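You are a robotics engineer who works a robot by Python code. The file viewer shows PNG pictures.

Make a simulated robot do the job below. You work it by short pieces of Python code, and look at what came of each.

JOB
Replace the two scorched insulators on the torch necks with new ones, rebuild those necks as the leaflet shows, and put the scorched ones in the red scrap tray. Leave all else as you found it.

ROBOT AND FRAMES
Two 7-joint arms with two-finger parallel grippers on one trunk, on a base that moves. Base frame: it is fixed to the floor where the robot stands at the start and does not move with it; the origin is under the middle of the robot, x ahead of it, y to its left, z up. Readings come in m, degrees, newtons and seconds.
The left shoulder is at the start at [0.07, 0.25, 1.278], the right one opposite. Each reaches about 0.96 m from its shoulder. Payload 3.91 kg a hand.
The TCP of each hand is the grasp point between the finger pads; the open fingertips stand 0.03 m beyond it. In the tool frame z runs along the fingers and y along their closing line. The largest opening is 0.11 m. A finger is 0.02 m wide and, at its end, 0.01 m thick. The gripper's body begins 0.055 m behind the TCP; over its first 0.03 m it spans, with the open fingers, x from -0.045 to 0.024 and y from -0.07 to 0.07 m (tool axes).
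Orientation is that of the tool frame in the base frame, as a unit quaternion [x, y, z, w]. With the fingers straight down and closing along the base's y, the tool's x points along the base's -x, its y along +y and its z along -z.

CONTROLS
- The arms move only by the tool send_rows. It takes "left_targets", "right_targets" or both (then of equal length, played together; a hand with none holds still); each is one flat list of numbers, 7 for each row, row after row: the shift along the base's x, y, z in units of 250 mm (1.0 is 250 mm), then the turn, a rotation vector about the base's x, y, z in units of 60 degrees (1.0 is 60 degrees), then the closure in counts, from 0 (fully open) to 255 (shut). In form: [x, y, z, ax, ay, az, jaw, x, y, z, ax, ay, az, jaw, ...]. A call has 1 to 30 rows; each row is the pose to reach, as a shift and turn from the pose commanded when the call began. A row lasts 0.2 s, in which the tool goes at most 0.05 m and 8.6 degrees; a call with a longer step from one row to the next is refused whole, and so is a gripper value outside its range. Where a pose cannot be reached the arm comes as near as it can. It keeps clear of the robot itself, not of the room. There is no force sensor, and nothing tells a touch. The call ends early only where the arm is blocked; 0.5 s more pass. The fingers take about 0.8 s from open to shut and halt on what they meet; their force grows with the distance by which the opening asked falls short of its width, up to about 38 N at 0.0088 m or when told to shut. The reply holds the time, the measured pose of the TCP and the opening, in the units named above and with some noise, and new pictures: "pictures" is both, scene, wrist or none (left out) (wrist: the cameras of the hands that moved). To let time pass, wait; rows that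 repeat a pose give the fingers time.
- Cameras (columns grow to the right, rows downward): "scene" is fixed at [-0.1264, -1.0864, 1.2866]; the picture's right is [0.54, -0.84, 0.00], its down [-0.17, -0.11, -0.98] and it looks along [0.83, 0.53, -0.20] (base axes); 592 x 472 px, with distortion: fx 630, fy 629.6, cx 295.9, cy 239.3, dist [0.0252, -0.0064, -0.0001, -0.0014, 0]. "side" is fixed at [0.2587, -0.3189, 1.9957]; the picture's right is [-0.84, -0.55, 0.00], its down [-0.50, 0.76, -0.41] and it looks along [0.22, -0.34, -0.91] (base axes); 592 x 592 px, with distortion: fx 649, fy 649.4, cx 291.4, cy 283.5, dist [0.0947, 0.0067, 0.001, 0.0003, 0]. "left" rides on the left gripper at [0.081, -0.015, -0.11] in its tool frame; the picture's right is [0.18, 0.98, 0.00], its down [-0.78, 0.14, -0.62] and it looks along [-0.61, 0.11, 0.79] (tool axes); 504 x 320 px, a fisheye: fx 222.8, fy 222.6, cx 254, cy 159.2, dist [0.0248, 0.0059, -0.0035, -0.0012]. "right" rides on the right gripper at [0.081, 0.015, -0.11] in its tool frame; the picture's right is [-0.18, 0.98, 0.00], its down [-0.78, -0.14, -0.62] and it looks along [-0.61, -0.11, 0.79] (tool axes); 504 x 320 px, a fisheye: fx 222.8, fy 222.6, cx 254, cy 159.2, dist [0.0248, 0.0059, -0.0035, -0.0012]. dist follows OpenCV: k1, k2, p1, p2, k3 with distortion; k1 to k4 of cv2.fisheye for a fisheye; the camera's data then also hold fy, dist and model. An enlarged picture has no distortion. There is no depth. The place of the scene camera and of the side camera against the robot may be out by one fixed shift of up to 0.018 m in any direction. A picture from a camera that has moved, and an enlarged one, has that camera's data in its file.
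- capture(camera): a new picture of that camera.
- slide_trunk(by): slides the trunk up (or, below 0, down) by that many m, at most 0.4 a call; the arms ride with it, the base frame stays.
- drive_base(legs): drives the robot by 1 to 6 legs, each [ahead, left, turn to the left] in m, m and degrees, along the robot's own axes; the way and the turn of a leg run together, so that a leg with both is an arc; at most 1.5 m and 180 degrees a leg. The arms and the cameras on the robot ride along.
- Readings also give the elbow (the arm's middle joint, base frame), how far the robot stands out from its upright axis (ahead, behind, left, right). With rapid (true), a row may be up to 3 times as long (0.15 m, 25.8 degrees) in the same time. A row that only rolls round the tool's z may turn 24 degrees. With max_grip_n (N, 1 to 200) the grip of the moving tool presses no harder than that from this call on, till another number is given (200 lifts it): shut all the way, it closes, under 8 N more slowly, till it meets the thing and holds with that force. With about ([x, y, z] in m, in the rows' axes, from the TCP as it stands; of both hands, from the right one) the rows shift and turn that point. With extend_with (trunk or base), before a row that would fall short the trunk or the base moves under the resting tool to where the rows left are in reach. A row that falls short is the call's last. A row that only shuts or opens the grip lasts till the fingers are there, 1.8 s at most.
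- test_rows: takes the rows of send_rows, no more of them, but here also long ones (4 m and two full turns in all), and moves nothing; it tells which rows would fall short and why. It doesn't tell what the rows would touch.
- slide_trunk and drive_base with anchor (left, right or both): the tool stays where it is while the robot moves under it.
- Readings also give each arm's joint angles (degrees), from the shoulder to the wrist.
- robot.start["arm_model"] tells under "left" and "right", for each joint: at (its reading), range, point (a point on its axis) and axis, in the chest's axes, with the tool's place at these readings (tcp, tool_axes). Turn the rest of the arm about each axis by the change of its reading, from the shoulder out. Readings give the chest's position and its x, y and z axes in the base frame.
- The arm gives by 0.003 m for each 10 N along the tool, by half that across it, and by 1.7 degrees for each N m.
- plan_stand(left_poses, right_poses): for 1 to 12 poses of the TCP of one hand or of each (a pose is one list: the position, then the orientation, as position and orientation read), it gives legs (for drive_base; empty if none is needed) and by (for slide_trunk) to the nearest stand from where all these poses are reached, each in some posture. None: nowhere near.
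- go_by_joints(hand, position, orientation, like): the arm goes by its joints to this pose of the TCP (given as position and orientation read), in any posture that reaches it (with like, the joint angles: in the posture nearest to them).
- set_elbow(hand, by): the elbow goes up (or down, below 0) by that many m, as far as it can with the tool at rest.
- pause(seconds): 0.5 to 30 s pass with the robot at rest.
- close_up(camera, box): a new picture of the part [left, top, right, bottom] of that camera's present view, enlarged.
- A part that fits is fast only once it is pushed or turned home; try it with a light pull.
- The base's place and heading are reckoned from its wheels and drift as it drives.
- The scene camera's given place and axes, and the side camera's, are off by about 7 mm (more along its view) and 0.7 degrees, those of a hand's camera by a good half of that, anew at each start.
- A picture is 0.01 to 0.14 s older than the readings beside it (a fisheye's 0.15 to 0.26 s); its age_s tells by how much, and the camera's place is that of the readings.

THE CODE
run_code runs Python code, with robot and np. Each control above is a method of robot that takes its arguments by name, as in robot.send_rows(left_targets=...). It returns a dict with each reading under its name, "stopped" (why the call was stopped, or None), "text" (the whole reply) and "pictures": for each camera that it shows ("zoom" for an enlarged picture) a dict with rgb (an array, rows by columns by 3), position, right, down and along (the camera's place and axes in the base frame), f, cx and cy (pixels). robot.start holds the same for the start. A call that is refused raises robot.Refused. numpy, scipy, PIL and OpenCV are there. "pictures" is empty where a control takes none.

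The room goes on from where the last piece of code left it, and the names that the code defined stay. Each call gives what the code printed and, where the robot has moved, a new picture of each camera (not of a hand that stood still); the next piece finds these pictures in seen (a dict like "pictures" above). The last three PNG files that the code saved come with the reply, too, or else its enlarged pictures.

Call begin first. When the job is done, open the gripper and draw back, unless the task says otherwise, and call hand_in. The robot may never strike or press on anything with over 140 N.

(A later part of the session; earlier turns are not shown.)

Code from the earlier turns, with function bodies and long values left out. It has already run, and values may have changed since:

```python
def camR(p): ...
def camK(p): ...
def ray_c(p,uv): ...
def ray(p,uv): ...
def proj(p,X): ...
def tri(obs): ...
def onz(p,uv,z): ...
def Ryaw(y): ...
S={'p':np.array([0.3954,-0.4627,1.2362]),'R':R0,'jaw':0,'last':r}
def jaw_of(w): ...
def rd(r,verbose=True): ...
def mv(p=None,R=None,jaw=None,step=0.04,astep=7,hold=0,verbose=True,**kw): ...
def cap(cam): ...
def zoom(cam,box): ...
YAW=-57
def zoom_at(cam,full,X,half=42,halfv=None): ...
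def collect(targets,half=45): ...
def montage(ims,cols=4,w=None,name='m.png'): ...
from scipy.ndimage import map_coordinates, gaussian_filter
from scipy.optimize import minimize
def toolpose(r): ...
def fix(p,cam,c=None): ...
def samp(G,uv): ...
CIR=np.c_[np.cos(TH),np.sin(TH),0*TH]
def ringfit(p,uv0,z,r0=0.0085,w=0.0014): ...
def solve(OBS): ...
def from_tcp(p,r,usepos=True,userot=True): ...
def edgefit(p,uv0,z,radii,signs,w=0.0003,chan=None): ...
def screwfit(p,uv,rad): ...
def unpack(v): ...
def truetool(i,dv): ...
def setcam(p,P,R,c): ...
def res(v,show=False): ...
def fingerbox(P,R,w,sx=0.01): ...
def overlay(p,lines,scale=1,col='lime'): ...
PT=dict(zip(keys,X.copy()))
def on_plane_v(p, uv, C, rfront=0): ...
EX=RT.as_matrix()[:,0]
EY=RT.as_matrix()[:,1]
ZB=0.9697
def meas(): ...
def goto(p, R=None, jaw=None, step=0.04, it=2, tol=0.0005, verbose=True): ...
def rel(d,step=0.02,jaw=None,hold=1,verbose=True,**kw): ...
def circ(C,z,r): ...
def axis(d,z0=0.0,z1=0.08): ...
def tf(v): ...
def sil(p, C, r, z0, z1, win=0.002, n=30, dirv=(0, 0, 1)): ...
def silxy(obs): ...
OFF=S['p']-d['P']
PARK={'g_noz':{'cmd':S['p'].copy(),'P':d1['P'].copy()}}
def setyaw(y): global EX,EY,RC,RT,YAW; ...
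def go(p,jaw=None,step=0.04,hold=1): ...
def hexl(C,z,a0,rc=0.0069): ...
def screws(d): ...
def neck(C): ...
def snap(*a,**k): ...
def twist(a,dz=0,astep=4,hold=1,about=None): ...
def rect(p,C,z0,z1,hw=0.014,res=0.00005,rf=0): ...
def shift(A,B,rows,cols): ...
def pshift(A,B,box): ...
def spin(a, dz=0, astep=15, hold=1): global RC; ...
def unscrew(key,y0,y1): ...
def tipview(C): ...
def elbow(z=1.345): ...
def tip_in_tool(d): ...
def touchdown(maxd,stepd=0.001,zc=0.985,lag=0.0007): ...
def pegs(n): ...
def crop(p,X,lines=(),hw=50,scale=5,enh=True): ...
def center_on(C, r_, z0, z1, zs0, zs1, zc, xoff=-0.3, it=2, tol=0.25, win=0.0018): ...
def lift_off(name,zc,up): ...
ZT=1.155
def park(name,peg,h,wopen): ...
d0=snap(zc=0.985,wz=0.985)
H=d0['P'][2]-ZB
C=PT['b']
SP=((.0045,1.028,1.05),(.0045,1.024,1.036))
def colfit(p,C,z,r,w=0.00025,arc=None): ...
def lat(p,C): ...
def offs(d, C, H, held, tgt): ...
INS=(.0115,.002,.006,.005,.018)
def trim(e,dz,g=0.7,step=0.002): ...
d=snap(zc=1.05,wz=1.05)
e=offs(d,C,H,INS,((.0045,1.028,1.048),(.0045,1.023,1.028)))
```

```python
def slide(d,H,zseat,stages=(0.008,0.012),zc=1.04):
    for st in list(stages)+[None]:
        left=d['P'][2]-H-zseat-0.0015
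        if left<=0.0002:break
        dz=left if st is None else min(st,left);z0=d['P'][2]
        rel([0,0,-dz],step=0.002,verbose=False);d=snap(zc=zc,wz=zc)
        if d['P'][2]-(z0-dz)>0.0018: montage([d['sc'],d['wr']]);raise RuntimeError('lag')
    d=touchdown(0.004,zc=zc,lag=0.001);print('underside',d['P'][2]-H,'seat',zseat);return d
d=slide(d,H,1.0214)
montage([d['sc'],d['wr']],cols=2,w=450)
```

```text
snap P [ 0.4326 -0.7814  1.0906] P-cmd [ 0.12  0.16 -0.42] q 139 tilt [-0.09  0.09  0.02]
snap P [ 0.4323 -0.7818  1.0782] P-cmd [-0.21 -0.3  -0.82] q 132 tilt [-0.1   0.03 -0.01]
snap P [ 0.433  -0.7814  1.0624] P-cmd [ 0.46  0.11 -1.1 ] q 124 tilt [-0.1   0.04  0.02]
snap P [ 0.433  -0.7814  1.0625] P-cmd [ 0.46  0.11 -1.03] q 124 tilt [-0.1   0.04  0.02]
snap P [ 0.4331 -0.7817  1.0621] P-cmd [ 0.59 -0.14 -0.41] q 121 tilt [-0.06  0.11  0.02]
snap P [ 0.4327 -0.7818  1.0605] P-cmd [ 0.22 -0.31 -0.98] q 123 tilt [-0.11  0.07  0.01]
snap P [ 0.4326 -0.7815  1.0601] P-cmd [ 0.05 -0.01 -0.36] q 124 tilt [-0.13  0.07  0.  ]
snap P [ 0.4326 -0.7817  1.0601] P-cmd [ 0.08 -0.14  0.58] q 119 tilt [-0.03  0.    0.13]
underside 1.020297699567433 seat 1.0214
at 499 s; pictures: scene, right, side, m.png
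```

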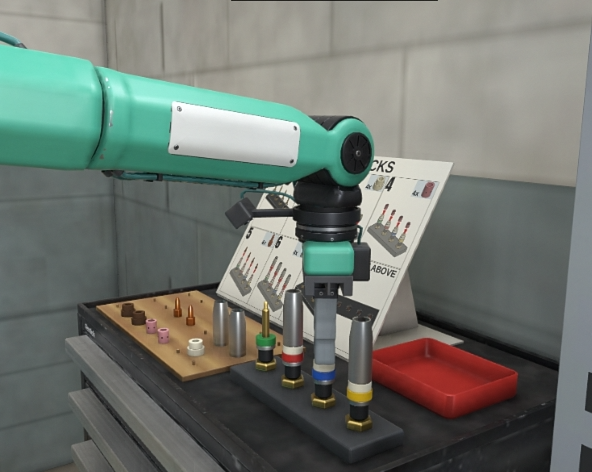

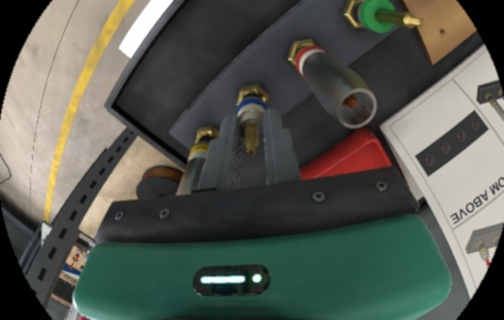

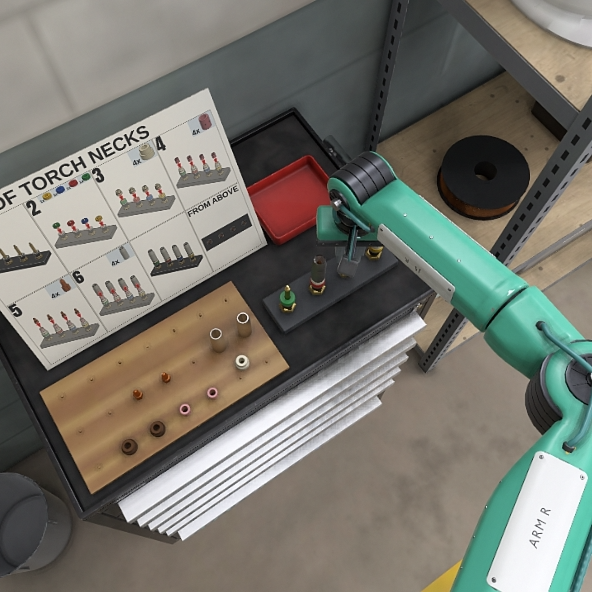

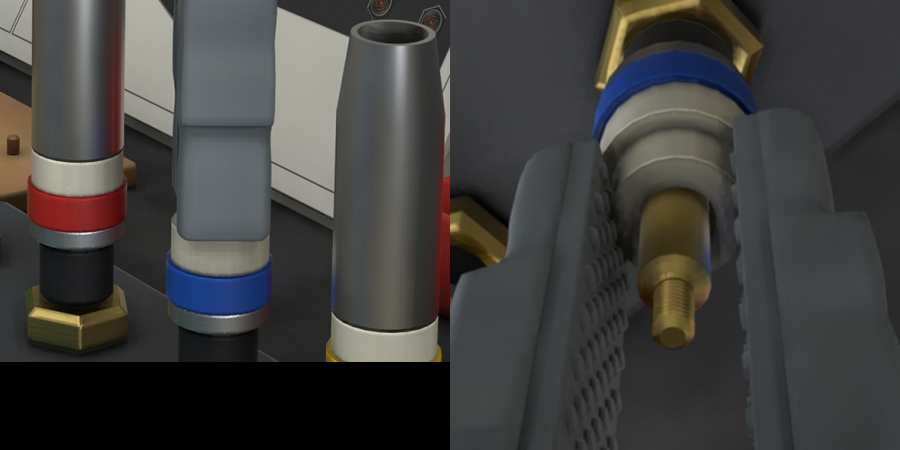

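```python
rel([0,0,0.001],verbose=False);rel([0,0,0],jaw=jaw_of(0.034),hold=2);rel([0,0,0.05],step=0.008)
dv=snap(zc=1.04,wz=1.04)
go([*C[:2],1.14]);C=PT['i1']
go([*C[:2],1.14]);elbow(1.30);go([*C[:2],1.05],step=0.02);go([*C[:2],ZB+0.0393+0.001],step=0.007)
def center_bore(C,ztop,rb,rs,zs0,zs1,zc,xoff=-0.3,it=2,tol=0.3):
    for k in range(it+1):
        d=snap(zc=zc,wz=zc);xy,r2,q2=colfit(d['wr'],C,ztop,rb);m,rr,t,q=sil(d['sc'],C,rs,zs0,zs1,0.0018);t2=lat(d['wr'],C)
        a=np.linalg.solve([t[:2],t2],[t[:2]@C[:2]+m/1e3,t2@xy]);A=d['P']+d['R'][:,2]*(d['P'][2]-ztop)
        print(f'  outline r {rr:.2f} q {q}; bore r {r2:.2f} q {q2:.0f} bore-a',tf(xy-a),'part-C',tf(a-C[:2]),'tool-part',tf(A[:2]-a))
        if np.abs(tf(xy-a)).max()>1.0: a=xy
        e=tf(A[:2]-a)-[xoff,0]
        if (abs(e[1])<tol and abs(e[0])<2*tol) or k==it:break
        if np.abs(e).max()>2.5: raise RuntimeError('large')
        rel(-(EX*e[0]+EY*e[1])*0.8/1e3,verbose=False)
    d['xy']=a;return d
d=center_bore(C,ZB+.018,.005,.0115,ZB+.001,ZB+.004,0.985,it=1,tol=0.4)
montage([dv['sc'],overlay(d['sc'],[axis(d),circ(d['xy'],ZB,.0115)]),overlay(d['wr'],[axis(d),circ(d['xy'],ZB+.018,.005)])],cols=4,w=440)
```

```text
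rel [0. 0. 0.] read [0.2 0.3 0.1] at [ 0.4327 -0.7806  1.0591] rot [0.05 0.1  0.03] open 0.0343 None
rel [ 0.  0. 50.] read [ 0.9  0.  49.9] at [ 0.4336 -0.7806  1.109 ] rot [0.05 0.1  0.03] open 0.0343 None
snap P [ 0.4325 -0.781   1.1093] P-cmd [-0.    0.56 -1.2 ] q 160 tilt [-0.03  0.15  0.08]
go [ 0.4324 -0.7809  1.14  ] read err [-0.8 -0.2 -1.6] rot [0.05 0.1  0.03] open 0.0343 j [73.7, 91.2, -68.8, 74.1, -91.1, 94.7, -140.1] None
go [ 0.4892 -0.5492  1.14  ] read err [-1.4 -1.2 -0.4] rot [-0.1   0.05  0.03] open 0.0343 j [71.4, 83.9, -64.6, 103.0, -90.6, 97.1, -104.3] None
go [ 0.4892 -0.5492  1.05  ] read err [ 0.8  0.8 -1.5] rot [0.05 0.1  0.03] open 0.0343 j [63.1, 83.6, -68.9, 102.6, -94.2, 85.0, -104.4] None
go [ 0.4892 -0.5492  1.01  ] read err [-0.2  0.1 -1.7] rot [0.05 0.1  0.03] open 0.0343 j [64.7, 82.8, -76.2, 101.3, -95.5, 79.5, -104.3] None
snap P [ 0.4892 -0.5496  1.0094] P-cmd [-0.08 -0.41 -0.63] q 94 tilt [-0.02  0.07  0.04]
  outline r 11.46 q [ 6. 23.]; bore r 4.97 q 64 bore-a [0.342  0.0681] part-C [-0.0132 -0.3497] tool-part [-0.2768  0.0338]
at 509 s; pictures: scene, right, side, m.png
```

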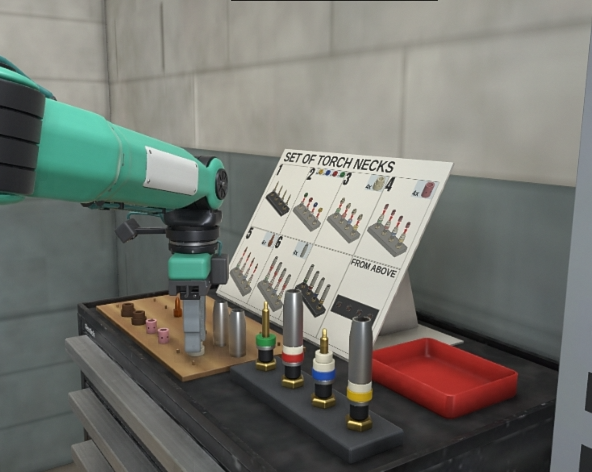

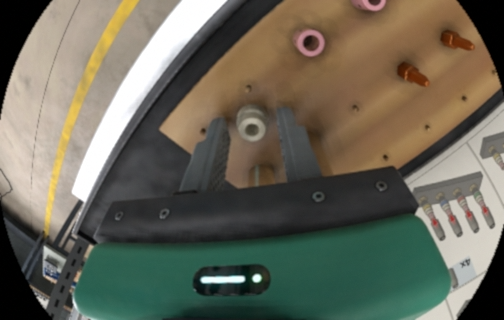

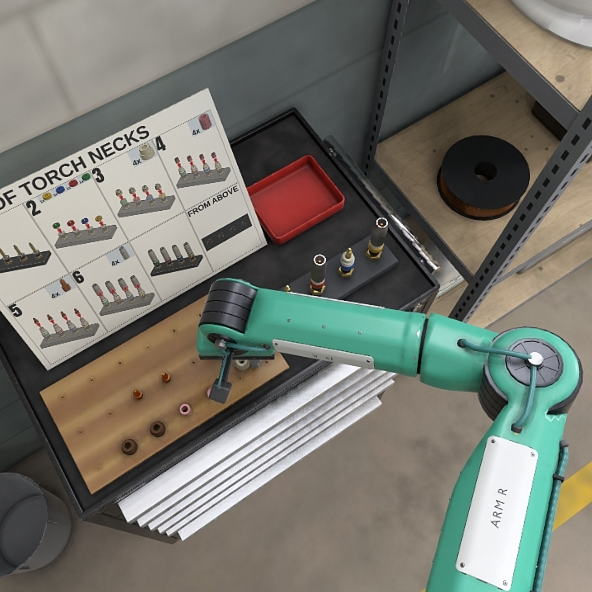

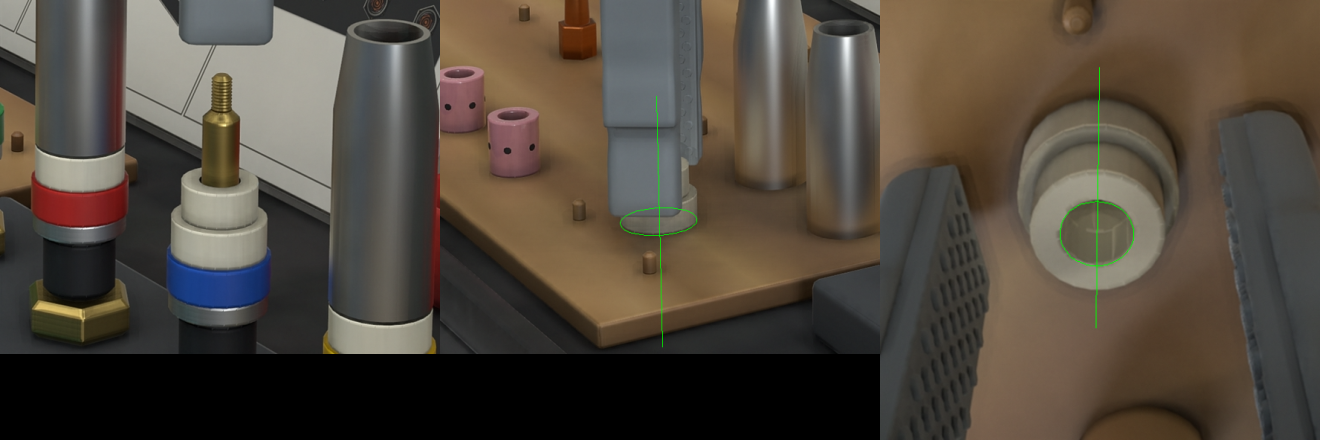

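```python
def take_up(zc=0.985,f=20):
    rel([0,0,0],jaw=255,hold=4,max_grip_n=f)
    d0=snap(zc=zc,wz=zc);H=d0['P'][2]-ZB;print('hang',H)
    rel([0,0,0.02],step=0.004);go([*(S['p']-OFF)[:2],ZT]);return H
def over_stud(C,H,held,tg):
    go([*C[:2],ZT]);go([*C[:2],1.0652+0.007+H+0.001],step=0.01)
    d=snap(zc=1.055,wz=1.06);e=offs(d,C,H,held,tg[0])
    if np.abs(e).max()>2.2: raise RuntimeError('off')
    trim(e,-0.005);d=snap(zc=1.055,wz=1.06);e=offs(d,C,H,held,tg[0])
    if np.abs(e).max()>1.8: raise RuntimeError('off')
    trim(e,-0.005);d=snap(zc=1.05,wz=1.05);e=offs(d,C,H,held,tg[1])
    trim(e,-0.004);d=snap(zc=1.05,wz=1.05);e=offs(d,C,H,held,tg[1])
    return d,e
H=take_up();C=PT['g']
d,e=over_stud(C,H,INS,(SP,((.0045,1.028,1.048),(.0045,1.023,1.029))))
montage([overlay(d['sc'],[circ(d['a'],d['zb'],.0115)]),overlay(d['wr'],[circ(d['bore'],d['zb']+.018,.005),circ(d['b'],1.0214,.0045)])],cols=2,w=450)
```

```text
rel [0. 0. 0.] read [ 0.5 -0.1  0.3] at [ 0.4894 -0.549   1.0088] rot [-0.15  0.21  0.03] open 0.0175 None
snap P [ 0.4891 -0.5493  1.0096] P-cmd [-0.11 -0.09 -0.41] q 55 tilt [-0.1   0.1   0.03]
hang 0.03989147476885102
rel [ 0.  0. 20.] read [ 1.2  0.3 19.1] at [ 0.4907 -0.5486  1.0279] rot [0.05 0.1  0.03] open 0.0175 None
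go [ 0.4892 -0.5492  1.155 ] read err [-1.3  1.5 -1.9] rot [-0.1   0.05  0.03] open 0.0175 j [74.4, 83.6, -65.5, 102.9, -89.9, 99.1, -104.1] None
go [ 0.4806 -0.6712  1.155 ] read err [-0.5  0.2 -2.5] rot [-0.15  0.21  0.03] open 0.0175 j [72.4, 87.0, -64.0, 87.4, -91.5, 98.3, -123.0] None
go [ 0.4806 -0.6712  1.1131] read err [ 0.   0.7 -2. ] rot [-0.1   0.05  0.03] open 0.0175 j [68.5, 87.5, -66.2, 87.8, -91.2, 92.2, -122.9] None
snap P [ 0.4806 -0.6713  1.1122] P-cmd [ 0.04 -0.1  -0.87] q 145 tilt [-0.09  0.14  0.06]
  held r 11.46 q [35. 30.]; bore r 4.92 q 34 bore-a [0.2177 0.0447]
  sil  [off -0.28 r 4.46 q [35. 46.]] [off -0.52 r 4.50 q [28. 28.]]
  held-tool [-0.0328  0.1969] target-C [0.302  0.5923] HELD-TARGET [-0.4422 -0.5306] underside z 1.0723
rel [ 0.14  0.46 -5.  ] read [-0.3  0.3 -4.3] at [ 0.4803 -0.6703  1.107 ] rot [-0.1   0.05  0.03] open 0.0175 None
snap P [ 0.4806 -0.671   1.1073] P-cmd [-0.08 -0.3  -0.82] q 143 tilt [-0.07  0.15  0.1 ]
  held r 11.48 q [24. 21.]; bore r 4.90 q 33 bore-a [0.3264 0.0669]
  sil  [off -0.28 r 4.46 q [37. 41.]] [off 0.02 r 4.48 q [25. 25.]]
  held-tool [-0.0936  0.1766] target-C [0.2816 0.0373] HELD-TARGET [-0.2591  0.1679] underside z 1.0674
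rel [-0.2   0.09 -5.  ] read [ 0.1  0.  -5.2] at [ 0.4804 -0.6703  1.1018] rot [-0.15  0.21  0.03] open 0.0175 None
snap P [ 0.4805 -0.6709  1.1023] P-cmd [ 0.02 -0.25 -0.79] q 142 tilt [-0.11  0.14  0.04]
  held r 11.48 q [28. 19.]; bore r 4.92 q 39 bore-a [0.1843 0.038 ]
  sil  [off -0.26 r 4.44 q [29. 43.]] [off -0.06 r 5.16 q [15. 22.]]
  held-tool [-0.0117  0.2236] target-C [0.2644 0.1156] HELD-TARGET [-0.0197  0.1253] underside z 1.0624
rel [-0.08 -0.04 -4.  ] read [-0.4  0.  -3.6] at [ 0.4801 -0.6704  1.0982] rot [-0.1   0.05  0.03] open 0.0175 None
snap P [ 0.4804 -0.6709  1.0987] P-cmd [-0.04 -0.22 -0.38] q 141 tilt [-0.08  0.1   0.02]
  held r 11.48 q [29. 26.]; bore r 4.91 q 46 bore-a [0.2152 0.0441]
  sil  [off -0.28 r 4.46 q [30. 39.]] [off -0.04 r 4.90 q [16. 22.]]
  held-tool [-0.0516  0.226 ] target-C [0.2838 0.0984] HELD-TARGET [-0.0011  0.0534] underside z 1.0588
at 522 s; pictures: scene, right, side, m.png
```

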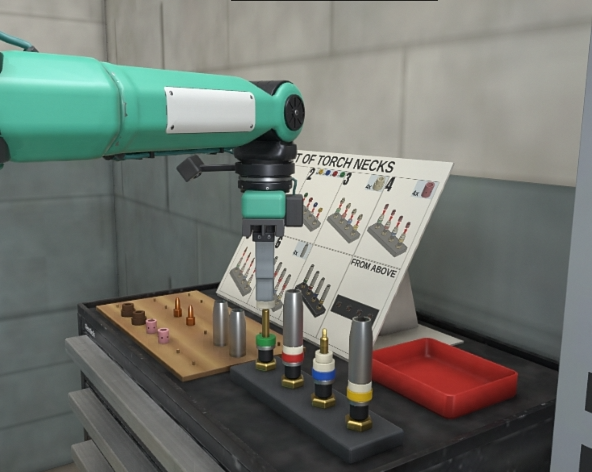

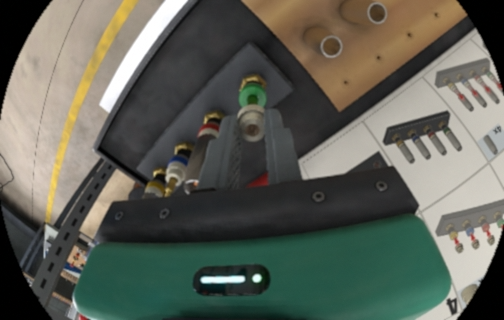

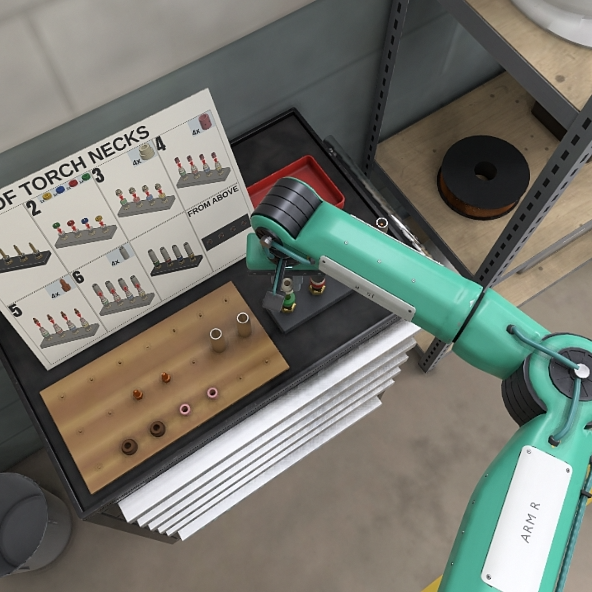

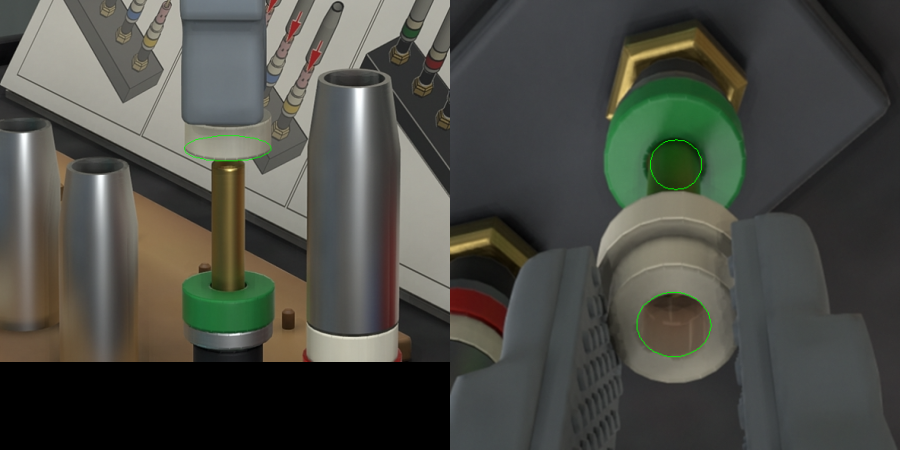

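```python
d=slide(d,H,1.0210)
if abs(d['P'][2]-H-1.0206)>0.0015: raise RuntimeError('seat')
rel([0,0,0.001],verbose=False);rel([0,0,0],jaw=jaw_of(0.032),hold=2);rel([0,0,0.05],step=0.008)
dv=snap(zc=1.04,wz=1.04)
go([*C[:2],1.14]);C=PARK['g_dif']['P'][:2]+EX[:2]*0.0005
go([*C[:2],1.14]);elbow(1.30);go([*C[:2],1.045],step=0.02);go([*C[:2],ZB+0.0348+0.001],step=0.007)
d=center_bore(C,ZB+.0172,.005,.008,ZB+.0005,ZB+.002,0.985,it=1,tol=0.4)
montage([dv['sc'],overlay(d['sc'],[axis(d),circ(d['xy'],ZB,.008)]),overlay(d['wr'],[axis(d),circ(d['xy'],ZB+.0172,.005)])],cols=4,w=440)
```

```text
snap P [ 0.4808 -0.6708  1.0898] P-cmd [ 0.37 -0.13 -1.33] q 137 tilt [-0.06  0.21  0.05]
snap P [ 0.4805 -0.6707  1.078 ] P-cmd [ 0.11 -0.   -1.05] q 132 tilt [-0.11  0.21  0.05]
snap P [ 0.4803 -0.6706  1.0623] P-cmd [-0.14  0.1  -1.14] q 125 tilt [-0.22  0.14  0.04]
snap P [ 0.4803 -0.6706  1.0623] P-cmd [-0.15  0.11 -1.15] q 126 tilt [-0.22  0.14  0.04]
snap P [ 0.4803 -0.6705  1.062 ] P-cmd [-0.17  0.13 -0.44] q 124 tilt [-0.22  0.14  0.04]
snap P [ 0.4803 -0.6704  1.0606] P-cmd [-0.07  0.24 -0.82] q 124 tilt [-0.19  0.15  0.05]
snap P [ 0.4803 -0.6704  1.0605] P-cmd [-0.08  0.26  0.03] q 126 tilt [-0.19  0.14  0.05]
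underside 1.0205835390372113 seat 1.021
rel [0. 0. 0.] read [ 0.1 -0.2 -0.1] at [ 0.4806 -0.6701  1.0592] rot [0.01 0.26 0.03] open 0.0325 None
rel [ 0.  0. 50.] read [ 0.5 -1.1 52.4] at [ 0.4811 -0.6712  1.1116] rot [-0.05  0.16  0.03] open 0.0325 None
snap P [ 0.4803 -0.6709  1.1109] P-cmd [-0.12 -0.25 -0.52] q 157 tilt [-0.06  0.22  0.06]
go [ 0.4806 -0.6712  1.14  ] read err [-0.9  0.5 -2.4] rot [-0.05  0.16  0.03] open 0.0325 j [69.1, 87.0, -62.6, 87.5, -91.5, 96.5, -122.9] None
go [ 0.4975 -0.4816  1.14  ] read err [-0.8 -0.6 -3.6] rot [-0.05  0.16  0.03] open 0.0325 j [67.8, 78.3, -60.2, 108.5, -91.8, 99.0, -94.1] None
elbow [0.1668, -0.6388, 1.2711] [67.8, 78.3, -60.2, 108.4, -91.8, 99.0, -94.2] [0.4972, -0.4818, 1.1364]
go [ 0.4975 -0.4816  1.045 ] read err [-0.4 -0.1 -3.2] rot [-0.09  0.31  0.03] open 0.0325 j [58.8, 78.2, -64.4, 108.0, -97.4, 87.2, -94.4] None
go [ 0.4975 -0.4816  1.0055] read err [-0.2  1.6 -0.8] rot [0.01 0.26 0.03] open 0.0325 j [55.6, 77.1, -66.1, 106.5, -99.8, 82.9, -94.5] None
snap P [ 0.4974 -0.4814  1.0045] P-cmd [-0.1   0.24 -1.  ] q 83 tilt [-0.05  0.2   0.06]
  outline r 7.98 q [ 1. 11.]; bore r 5.04 q 62 bore-a [0.1189 0.0244] part-C [-0.3127 -0.2284] tool-part [0.5888 0.2121]
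snap P [ 0.4973 -0.4815  1.0045] P-cmd [-0.43  0.79 -1.01] q 83 tilt [-0.05  0.21  0.06]
  outline r 7.50 q [ 1. 11.]; bore r 5.25 q 58 bore-a [0.604  0.1229] part-C [-0.789  -0.1615] tool-part [ 1.0001 -0.0034]
at 544 s; pictures: scene, right, side, m.png
```

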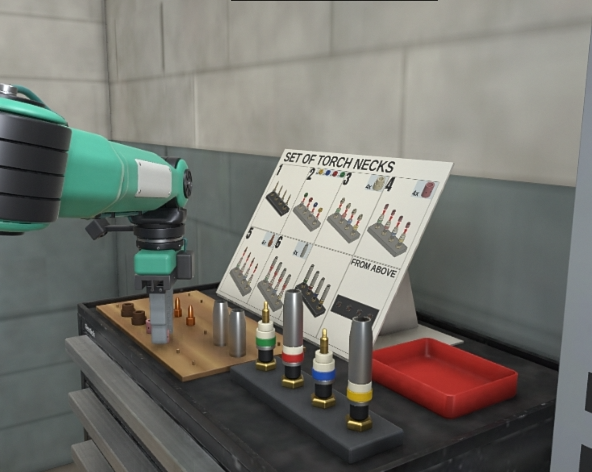

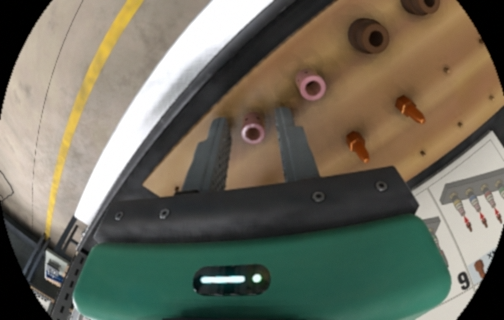

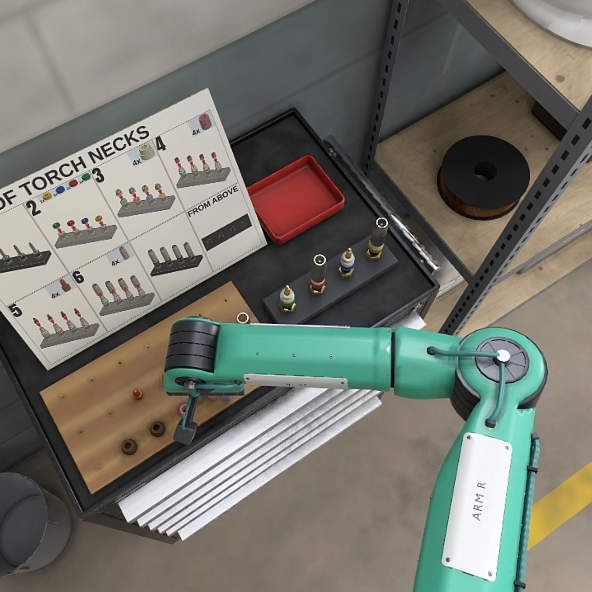

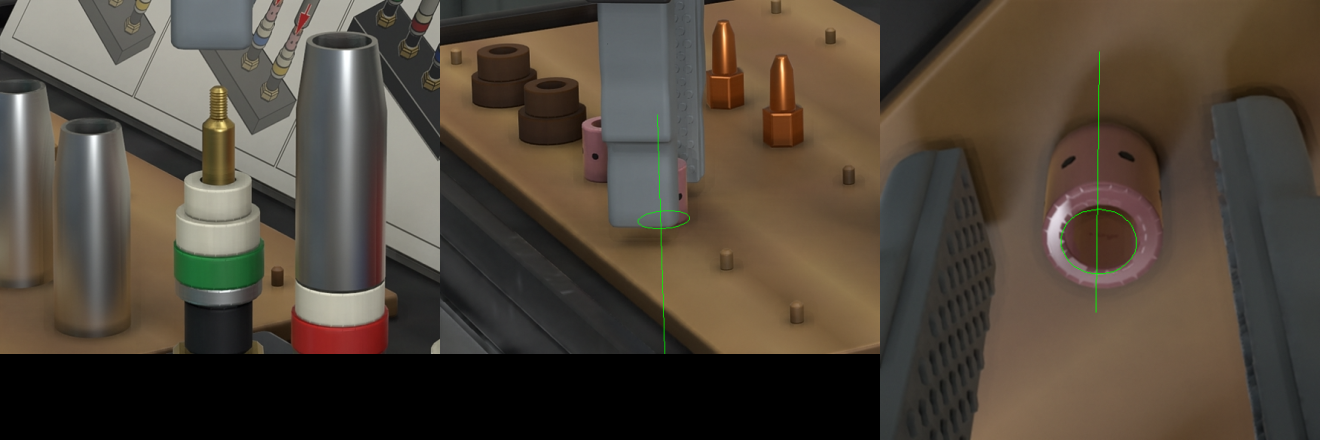

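```python
rel(EY*0.0003,verbose=False)
H=take_up();C=PT['g']
DIF=(.008,.0008,.003,.005,.0172);SPD=((.0045,1.041,1.050),(.0092,1.031,1.037))
d,e=over_stud(C,H,DIF,(SPD,((.0045,1.041,1.048),(.0115,1.023,1.029))))
montage([overlay(d['sc'],[circ(d['a'],d['zb'],.008)]),overlay(d['wr'],[circ(d['bore'],d['zb']+.0172,.005),circ(d['b'],1.0304,.0115)])],cols=2,w=450)
```

```text
rel [0. 0. 0.] read [ 0.1 -0.1  0. ] at [ 0.4987 -0.4814  1.004 ] rot [-0.25  0.26  0.03] open 0.0145 None
snap P [ 0.498  -0.482   1.0045] P-cmd [ 0.08  0.14 -1.02] q 47 tilt [-0.22  0.26  0.04]
hang 0.03478060077716494
rel [ 0.  0. 20.] read [-0.7  0.3 19.7] at [ 0.498  -0.4811  1.0237] rot [-0.25  0.26  0.03] open 0.0145 None
go [ 0.498  -0.4821  1.155 ] read err [0.1 1.6 0.1] rot [-0.25  0.26  0.03] open 0.0145 j [67.1, 77.6, -56.6, 108.3, -91.4, 102.1, -93.9] None
go [ 0.4806 -0.6712  1.155 ] read err [-1.1 -1.  -0.8] rot [-0.25  0.26  0.13] open 0.0145 j [63.5, 86.6, -55.1, 87.3, -92.3, 98.4, -123.0] None
go [ 0.4806 -0.6712  1.108 ] read err [ 0.6  0.9 -2.3] rot [-0.3   0.16  0.03] open 0.0145 j [59.1, 87.1, -57.6, 87.8, -91.9, 91.4, -122.8] None
snap P [ 0.4807 -0.6712  1.1071] P-cmd [ 0.16 -0.01 -0.88] q 144 tilt [-0.29  0.2   0.08]
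  held r 7.94 q [32. 11.]; bore r 5.17 q 30 bore-a [-0.4078 -0.0855]
  sil  [off -0.30 r 4.44 q [45. 52.]] [off -0.02 r 9.18 q [22. 42.]]
  held-tool [0.1167 0.4561] target-C [0.3033 0.0839] HELD-TARGET [-0.3604  0.3049] underside z 1.0723
rel [-0.32  0.1  -5.  ] read [-1.9 -0.9 -4.5] at [ 0.4791 -0.6712  1.1015] rot [-0.15  0.21  0.03] open 0.0145 None
snap P [ 0.4797 -0.6713  1.1019] P-cmd [-0.5  -0.22 -1.1 ] q 142 tilt [-0.22  0.28  0.04]
  held r 7.94 q [25. 14.]; bore r 5.13 q 33 bore-a [-0.3087 -0.0654]
  sil  [off -0.30 r 4.44 q [44. 52.]] [off 0.42 r 9.22 q [28. 42.]]
  held-tool [-0.0051  0.3994] target-C [ 0.2866 -0.3714] HELD-TARGET [ 0.035  -0.1996] underside z 1.0671
rel [ 0.13  0.06 -5.  ] read [ 1.3  0.6 -5.4] at [ 0.4803 -0.6706  1.0962] rot [-0.3   0.16  0.03] open 0.0145 None
snap P [ 0.4805 -0.6707  1.0966] P-cmd [ 0.18  0.37 -1.33] q 139 tilt [-0.3   0.25  0.06]
  held r 7.84 q [24. 13.]; bore r 5.15 q 32 bore-a [-0.5876 -0.1243]
  sil  [off -0.26 r 4.44 q [31. 51.]] [off -0.22 r 11.56 q [57. 89.]]
  held-tool [0.3008 0.5524] target-C [0.2705 0.282 ] HELD-TARGET [0.4006 0.3175] underside z 1.0619
rel [-0.03 -0.36 -4.  ] read [ 0.3 -0.3 -4.6] at [ 0.4806 -0.6708  1.0915] rot [-0.25  0.26  0.13] open 0.0145 None
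snap P [ 0.4808 -0.6716  1.0928] P-cmd [ 0.49 -0.19 -1.19] q 139 tilt [-0.19  0.19  0.01]
  held r 7.78 q [19. 19.]; bore r 5.05 q 37 bore-a [-0.484  -0.1012]
  sil  [off -0.26 r 4.44 q [30. 51.]] [off -0.60 r 11.62 q [60. 98.]]
  held-tool [0.2326 0.3467] target-C [0.2849 0.6723] HELD-TARGET [-0.5642 -0.4718] underside z 1.058
at 558 s; pictures: scene, right, side, m.png
```

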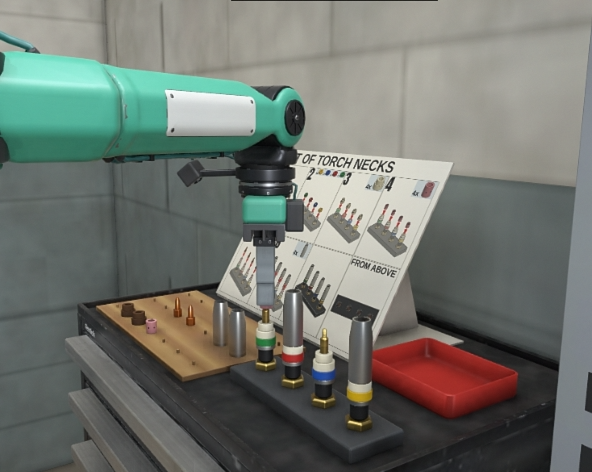

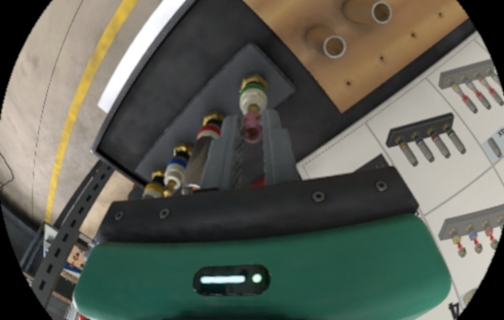

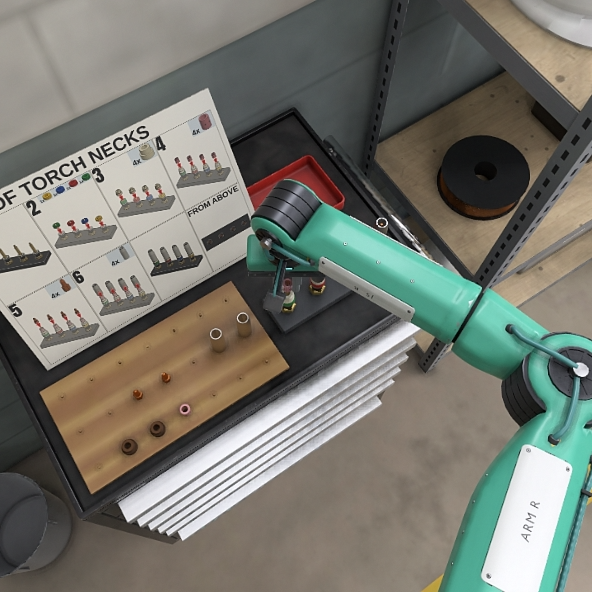

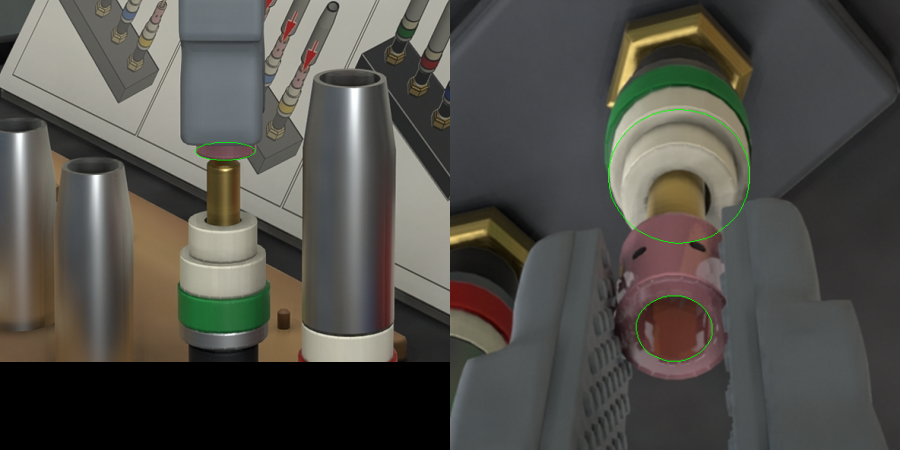

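```python
trim(np.array([-0.6,0]),-0.001);d=snap(zc=1.05,wz=1.05)
d=slide(d,H,1.0390,stages=(0.005,0.006),zc=1.05)
if abs(d['P'][2]-H-1.039)>0.0015: raise RuntimeError('seat')
rel([0,0,0.001],verbose=False);rel([0,0,0],jaw=jaw_of(0.030),hold=2);rel([0,0,0.04],step=0.008)
dv=snap(zc=1.05,wz=1.05)
go([*C[:2],1.14]);C=PARK['b_dif']['P'][:2]+EY[:2]*0.0003
go([*C[:2],1.14]);go([*C[:2],1.045],step=0.02);go([*C[:2],ZB+0.0348+0.001],step=0.007)
d=snap(zc=0.985,wz=0.985);xy,r2,q2=colfit(d['wr'],C,ZB+.0172,.008);print(r2,q2,'tool-part',tf(d['P'][:2]-xy))
montage([dv['sc'],overlay(d['sc'],[axis(d),circ(xy,ZB,.008)]),overlay(d['wr'],[axis(d),circ(xy,ZB+.0172,.008)])],cols=4,w=440)
```

```text
rel [-0.23  0.35 -1.  ] read [ 0.1  0.4 -0.5] at [ 0.4807 -0.6704  1.0911] rot [-0.2   0.11  0.03] open 0.0145 None
snap P [ 0.4805 -0.6714  1.0924] P-cmd [ 0.4  -0.33 -0.57] q 138 tilt [-0.24  0.15  0.06]
snap P [ 0.4799 -0.671   1.0871] P-cmd [-0.21  0.04 -0.92] q 136 tilt [-0.19  0.17  0.09]
snap P [ 0.4803 -0.6711  1.0816] P-cmd [ 0.17 -0.1  -0.37] q 133 tilt [-0.2   0.15  0.07]
snap P [ 0.4806 -0.6711  1.0747] P-cmd [ 0.53 -0.01 -0.99] q 131 tilt [-0.15  0.23  0.07]
snap P [ 0.4806 -0.6711  1.0747] P-cmd [ 0.53 -0.   -0.97] q 130 tilt [-0.14  0.24  0.07]
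snap P [ 0.4806 -0.6708  1.0743] P-cmd [ 0.49  0.23 -0.37] q 131 tilt [-0.2   0.19  0.07]
snap P [ 0.4805 -0.6713  1.0736] P-cmd [ 0.43 -0.21 -0.09] q 131 tilt [-0.23  0.12  0.2 ]
snap P [ 0.4807 -0.671   1.0735] P-cmd [0.57 0.06 0.8 ] q 129 tilt [-0.34  0.14  0.02]
underside 1.0386696238879236 seat 1.039
rel [0. 0. 0.] read [-0.6  0.2 -1.5] at [ 0.48   -0.6701  1.0712] rot [-0.25  0.26  0.03] open 0.0298 None
rel [ 0.  0. 40.] read [ 1.7 -0.2 40.9] at [ 0.4817 -0.6703  1.1121] rot [-0.25  0.26  0.03] open 0.0298 None
snap P [ 0.4807 -0.671   1.1129] P-cmd [ 0.55  0.1  -0.75] q 155 tilt [-0.25  0.22  0.05]
go [ 0.4806 -0.6712  1.14  ] read err [ 1.3  0.6 -0.2] rot [-0.25  0.26  0.03] open 0.0298 j [60.7, 86.8, -54.4, 87.7, -92.2, 96.3, -122.8] None
go [ 0.5187 -0.4369  1.14  ] read err [-0.8  0.7 -0.6] rot [-0.25  0.26  0.03] open 0.0298 j [70.1, 71.7, -61.1, 108.5, -93.0, 101.5, -88.1] None
go [ 0.5187 -0.4369  1.045 ] read err [ 1.4 -0.2 -0.9] rot [-0.25  0.26  0.03] open 0.0298 j [61.1, 71.9, -64.9, 108.0, -99.3, 90.4, -88.9] None
go [ 0.5187 -0.4369  1.0055] read err [ 0.1  0.6 -1.2] rot [-0.25  0.26  0.03] open 0.0298 j [57.6, 71.2, -66.4, 106.6, -102.0, 86.0, -89.2] None
snap P [ 0.5188 -0.4369  1.0049] P-cmd [ 0.04  0.   -0.64] q 78 tilt [-0.28  0.27  0.05]
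7.72056820761268 45.63783168580281 tool-part [0.2528 0.0178]
at 577 s; pictures: scene, right, side, m.png
```

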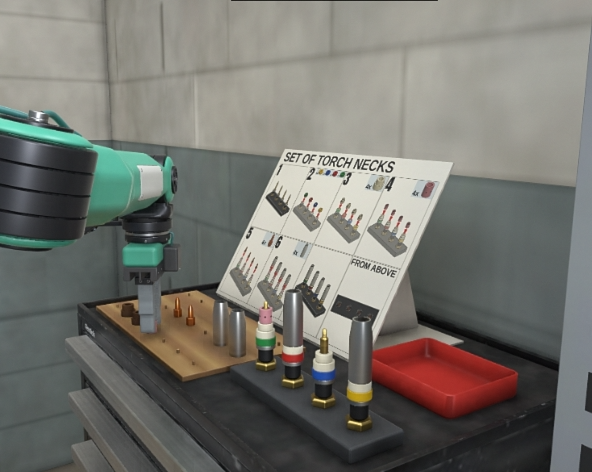

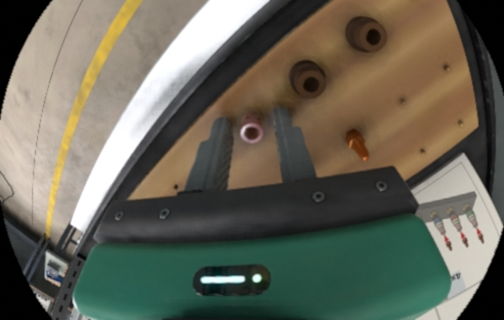

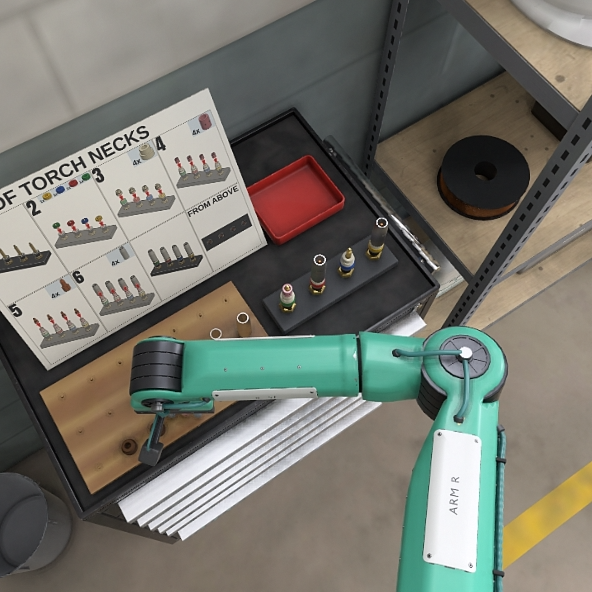

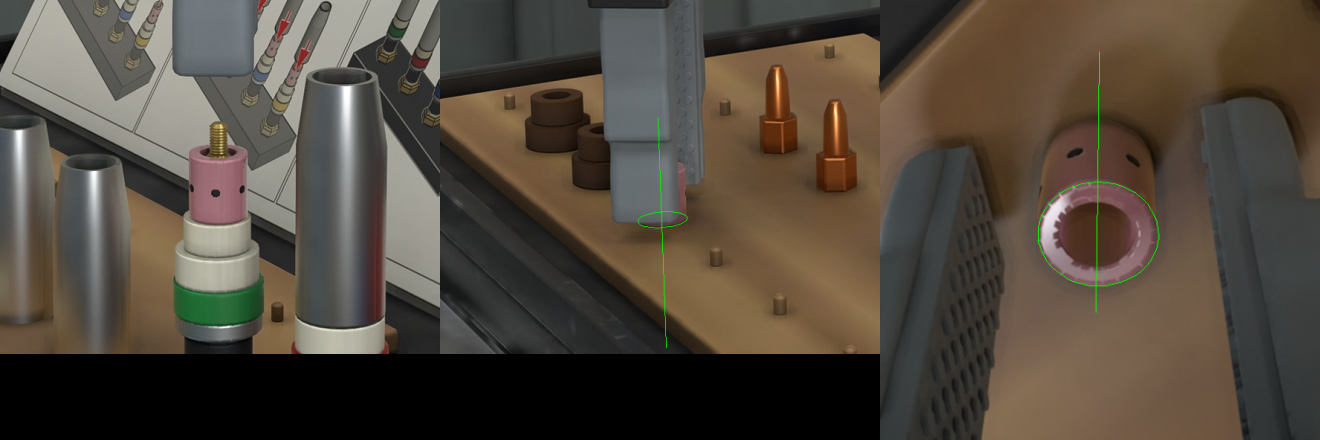

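```python
H=take_up();C=PT['b']
d,e=over_stud(C,H,DIF,(SPD,((.0045,1.041,1.048),(.0115,1.023,1.029))))
montage([overlay(d['sc'],[circ(d['a'],d['zb'],.008)]),overlay(d['wr'],[circ(d['bore'],d['zb']+.0172,.005),circ(d['b'],1.0304,.0115)])],cols=2,w=450)
```

```text
rel [0. 0. 0.] read [ 0.2  0.4 -0.1] at [ 0.5188 -0.4359  1.0046] rot [-0.45  0.37  0.03] open 0.0155 None
snap P [ 0.5188 -0.4367  1.0047] P-cmd [ 0.11  0.18 -0.84] q 53 tilt [-0.48  0.32  0.03]
hang 0.034961816678780844
rel [ 0.  0. 20.] read [ 0.7 -0.4 19.7] at [ 0.5195 -0.4363  1.0243] rot [-0.36  0.06  0.03] open 0.0155 None
go [ 0.5187 -0.4369  1.155 ] read err [ 0.2  0.1 -0.2] rot [-0.46  0.12  0.03] open 0.0155 j [69.3, 71.3, -58.6, 108.5, -93.0, 103.4, -88.0] None
go [ 0.4324 -0.7809  1.155 ] read err [-0.1  1.3 -1. ] rot [-0.05 -0.1   0.13] open 0.0155 j [61.2, 91.4, -55.7, 74.4, -90.9, 95.2, -140.0] None
go [ 0.4324 -0.7809  1.1082] read err [-0.2  1.2 -1.9] rot [0.05 0.1  0.13] open 0.0155 j [56.9, 91.8, -59.1, 74.6, -88.6, 87.9, -140.0] None
snap P [ 0.4321 -0.7804  1.1071] P-cmd [-0.31  0.54 -1.01] q 147 tilt [0.01 0.06 0.17]
  held r 8.68 q [11. 14.]; bore r 5.09 q 44 bore-a [-1.2299 -0.2456]
  sil  [off -0.02 r 4.44 q [47. 94.]] [off -0.34 r 9.18 q [22. 52.]]
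  held-tool [0.7853 0.2712] target-C [-0.0009  0.3464] HELD-TARGET [ 1.4343 -0.0662] underside z 1.0722
rel [ 0.59 -0.82 -5.  ] read [ 0.3 -1.5 -5.3] at [ 0.4324 -0.7812  1.1014] rot [0.05 0.1  0.13] open 0.0155 None
snap P [ 0.4327 -0.7814  1.102 ] P-cmd [-0.28  0.3  -1.19] q 145 tilt [0.01 0.04 0.15]
  held r 8.52 q [12. 11.]; bore r 5.02 q 45 bore-a [-0.9288 -0.1852]
  sil  [off -0.02 r 4.44 q [48. 93.]] [off -0.16 r 9.20 q [18. 44.]]
  held-tool [0.5882 0.2103] target-C [0.01   0.1652] HELD-TARGET [-0.0069 -0.001 ] underside z 1.067
rel [-0.  0. -5.] read [-0.2  0.7 -4.8] at [ 0.4324 -0.7805  1.0963] rot [0.   0.   0.13] open 0.0155 None
snap P [ 0.4328 -0.7812  1.0972] P-cmd [-0.15  0.55 -0.97] q 137 tilt [0.04 0.01 0.2 ]
  held r 9.36 q [13. 10.]; bore r 5.05 q 50 bore-a [-0.2497 -0.0492]
  sil  [off -0.02 r 4.44 q [36. 95.]] [off -0.20 r 11.54 q [70. 90.]]
  held-tool [-0.1249  0.0763] target-C [0.0076 0.2055] HELD-TARGET [-0.5619  0.0966] underside z 1.0622
rel [-0.27  0.29 -4.  ] read [ 0.   0.4 -3. ] at [ 0.4324 -0.7799  1.0933] rot [0.05 0.1  0.13] open 0.0155 None
snap P [ 0.4325 -0.7813  1.0939] P-cmd [-0.22  0.18 -0.28] q 136 tilt [-0.01  0.03  0.12]
  held r 9.16 q [13. 12.]; bore r 5.03 q 53 bore-a [-0.1125 -0.0225]
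  sil  [off -0.04 r 4.46 q [34. 93.]] [off -0.02 r 11.52 q [66. 92.]]
  held-tool [-0.2866  0.0988] target-C [0.0384 0.028 ] HELD-TARGET [-0.6531 -0.0558] underside z 1.0589
at 591 s; pictures: scene, right, side, m.png
```

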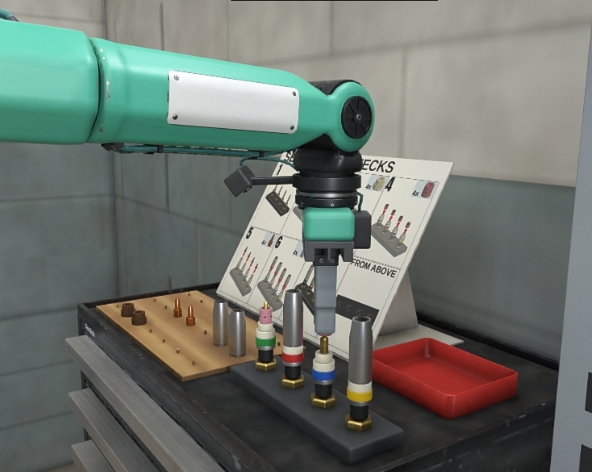

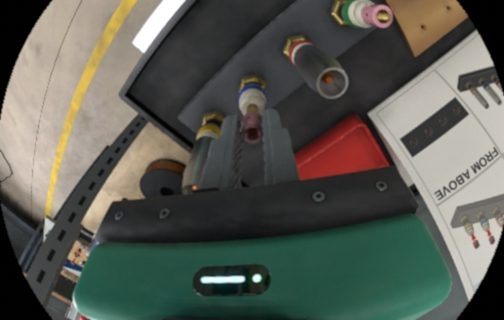

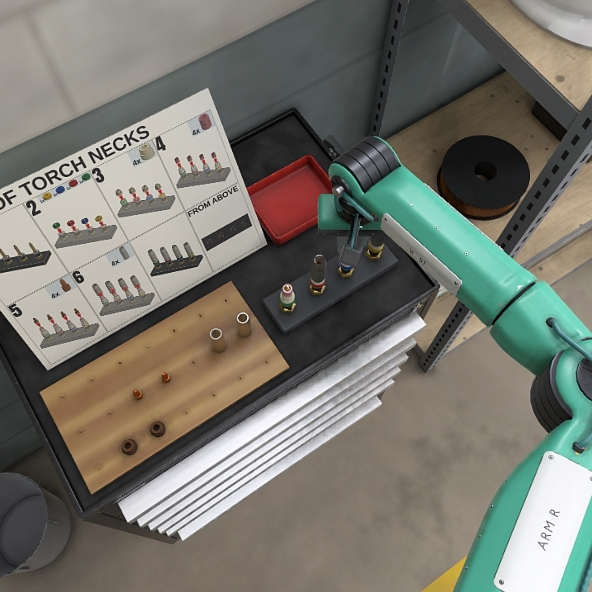

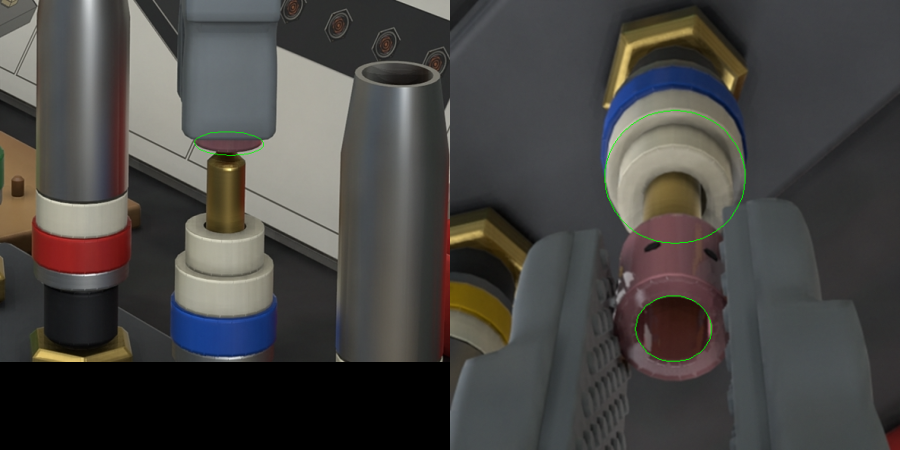

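```python
trim(np.array([-0.5,0]),-0.001);d=snap(zc=1.05,wz=1.05)
d=slide(d,H,1.0390,stages=(0.005,0.006),zc=1.05)
if abs(d['P'][2]-H-1.039)>0.0015: raise RuntimeError('seat')
rel([0,0,0.001],verbose=False);rel([0,0,0],jaw=jaw_of(0.028),hold=2);rel([0,0,0.04],step=0.008)
dv=snap(zc=1.05,wz=1.05)
go([*C[:2],1.14]);C=PARK['g_tip']['P'][:2]+EX[:2]*0.0005
go([*C[:2],1.14]);elbow(1.30);go([*C[:2],1.045],step=0.02)
d=snap(zc=0.985,wz=0.985);m,rr,t,q=sil(d['sc'],C,.0043,ZB+.015,ZB+.023);print(m,rr,q)
go([*C[:2],ZB+0.031+0.001],step=0.007)
d=snap(zc=0.985,wz=0.985);xy,r2,q2=colfit(d['wr'],C,ZB+.031,.0017);print(r2,q2,'tool-part',tf(d['P'][:2]-xy),'part-C',tf(xy-C))
montage([dv['sc'],overlay(d['sc'],[axis(d)]),overlay(d['wr'],[axis(d),circ(xy,ZB+.031,.0017),hexl(xy,ZB+.0126,YAW+120)])],cols=4,w=500)
```

```text
rel [-0.19  0.29 -1.  ] read [ 0.3  0.1 -0.5] at [ 0.4326 -0.7799  1.0928] rot [0.05 0.1  0.13] open 0.0155 None
snap P [ 0.4325 -0.7807  1.0924] P-cmd [-0.03  0.47 -0.81] q 137 tilt [0.06 0.05 0.18]
snap P [ 0.4325 -0.7807  1.0874] P-cmd [-0.05  0.42 -0.76] q 134 tilt [-0.01  0.06  0.12]
snap P [ 0.4324 -0.7811  1.0816] P-cmd [-0.12 -0.   -0.54] q 133 tilt [-0.06  0.1   0.21]
snap P [ 0.4324 -0.7808  1.0757] P-cmd [-0.17  0.33 -0.35] q 127 tilt [-0.03  0.05  0.16]
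snap P [ 0.4323 -0.7808  1.0756] P-cmd [-0.18  0.32 -0.36] q 128 tilt [-0.03  0.05  0.15]
snap P [ 0.4327 -0.7809  1.074 ] P-cmd [ 0.14  0.22 -1.01] q 125 tilt [0.03 0.06 0.15]
snap P [ 0.4325 -0.7806  1.0735] P-cmd [ 0.03  0.55 -0.48] q 127 tilt [0.02 0.07 0.14]
snap P [ 0.4325 -0.7808  1.0731] P-cmd [-0.05  0.3   0.06] q 125 tilt [-0.05  0.1   0.13]
snap P [ 0.4326 -0.7809  1.073 ] P-cmd [0.04 0.23 1.03] q 127 tilt [-0.04  0.13  0.12]
underside 1.0380771115449332 seat 1.039
rel [0. 0. 0.] read [ 0.1 -0.1 -0.4] at [ 0.433  -0.7793  1.0717] rot [-0.05  0.16  0.13] open 0.0283 None
rel [ 0.  0. 40.] read [-1.6 -1.6 40.3] at [ 0.4314 -0.7809  1.112 ] rot [-0.05  0.16  0.13] open 0.0283 None
snap P [ 0.432  -0.7809  1.1125] P-cmd [-0.54  0.24 -0.49] q 161 tilt [-0.07  0.11  0.21]
go [ 0.4324 -0.7809  1.14  ] read err [-0.2  0.5 -1.3] rot [-0.05  0.16  0.13] open 0.0283 j [58.1, 91.6, -55.2, 74.4, -90.1, 92.9, -140.1] None
go [ 0.5768 -0.4623  1.14  ] read err [-0.1 -0.8 -2.2] rot [-0.05  0.16  0.13] open 0.0283 j [70.9, 66.0, -60.5, 96.0, -96.7, 102.5, -95.8] None
elbow [0.2387, -0.6084, 1.2829] [81.0, 67.7, -74.2, 96.0, -92.8, 97.7, -95.5] [0.5769, -0.4633, 1.1383]
go [ 0.5768 -0.4623  1.045 ] read err [ 0.3 -0.3 -1.3] rot [-0.05  0.16  0.13] open 0.0283 j [76.7, 67.8, -82.7, 95.4, -95.7, 85.4, -95.6] None
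snap P [ 0.5767 -0.4623  1.0443] P-cmd [-0.16  0.04 -0.74] q 105 tilt [-0.08  0.12  0.16]
-0.25999999999999546 4.119999999999999 [29. 20.]
go [ 0.5768 -0.4623  1.0017] read err [ 0.2  2.5 -0.7] rot [-0.05  0.16  0.13] open 0.0283 j [72.8, 66.7, -83.9, 93.8, -97.6, 80.8, -95.7] None
snap P [ 0.5769 -0.4616  1.0005] P-cmd [ 0.13  0.73 -1.16] q 83 tilt [-0.09  0.18  0.14]
1.39881475915668 88.68312547490414 tool-part [-0.4826  0.2768] part-C [1.0231 0.2305]
at 614 s; pictures: scene, right, side, m.png
```

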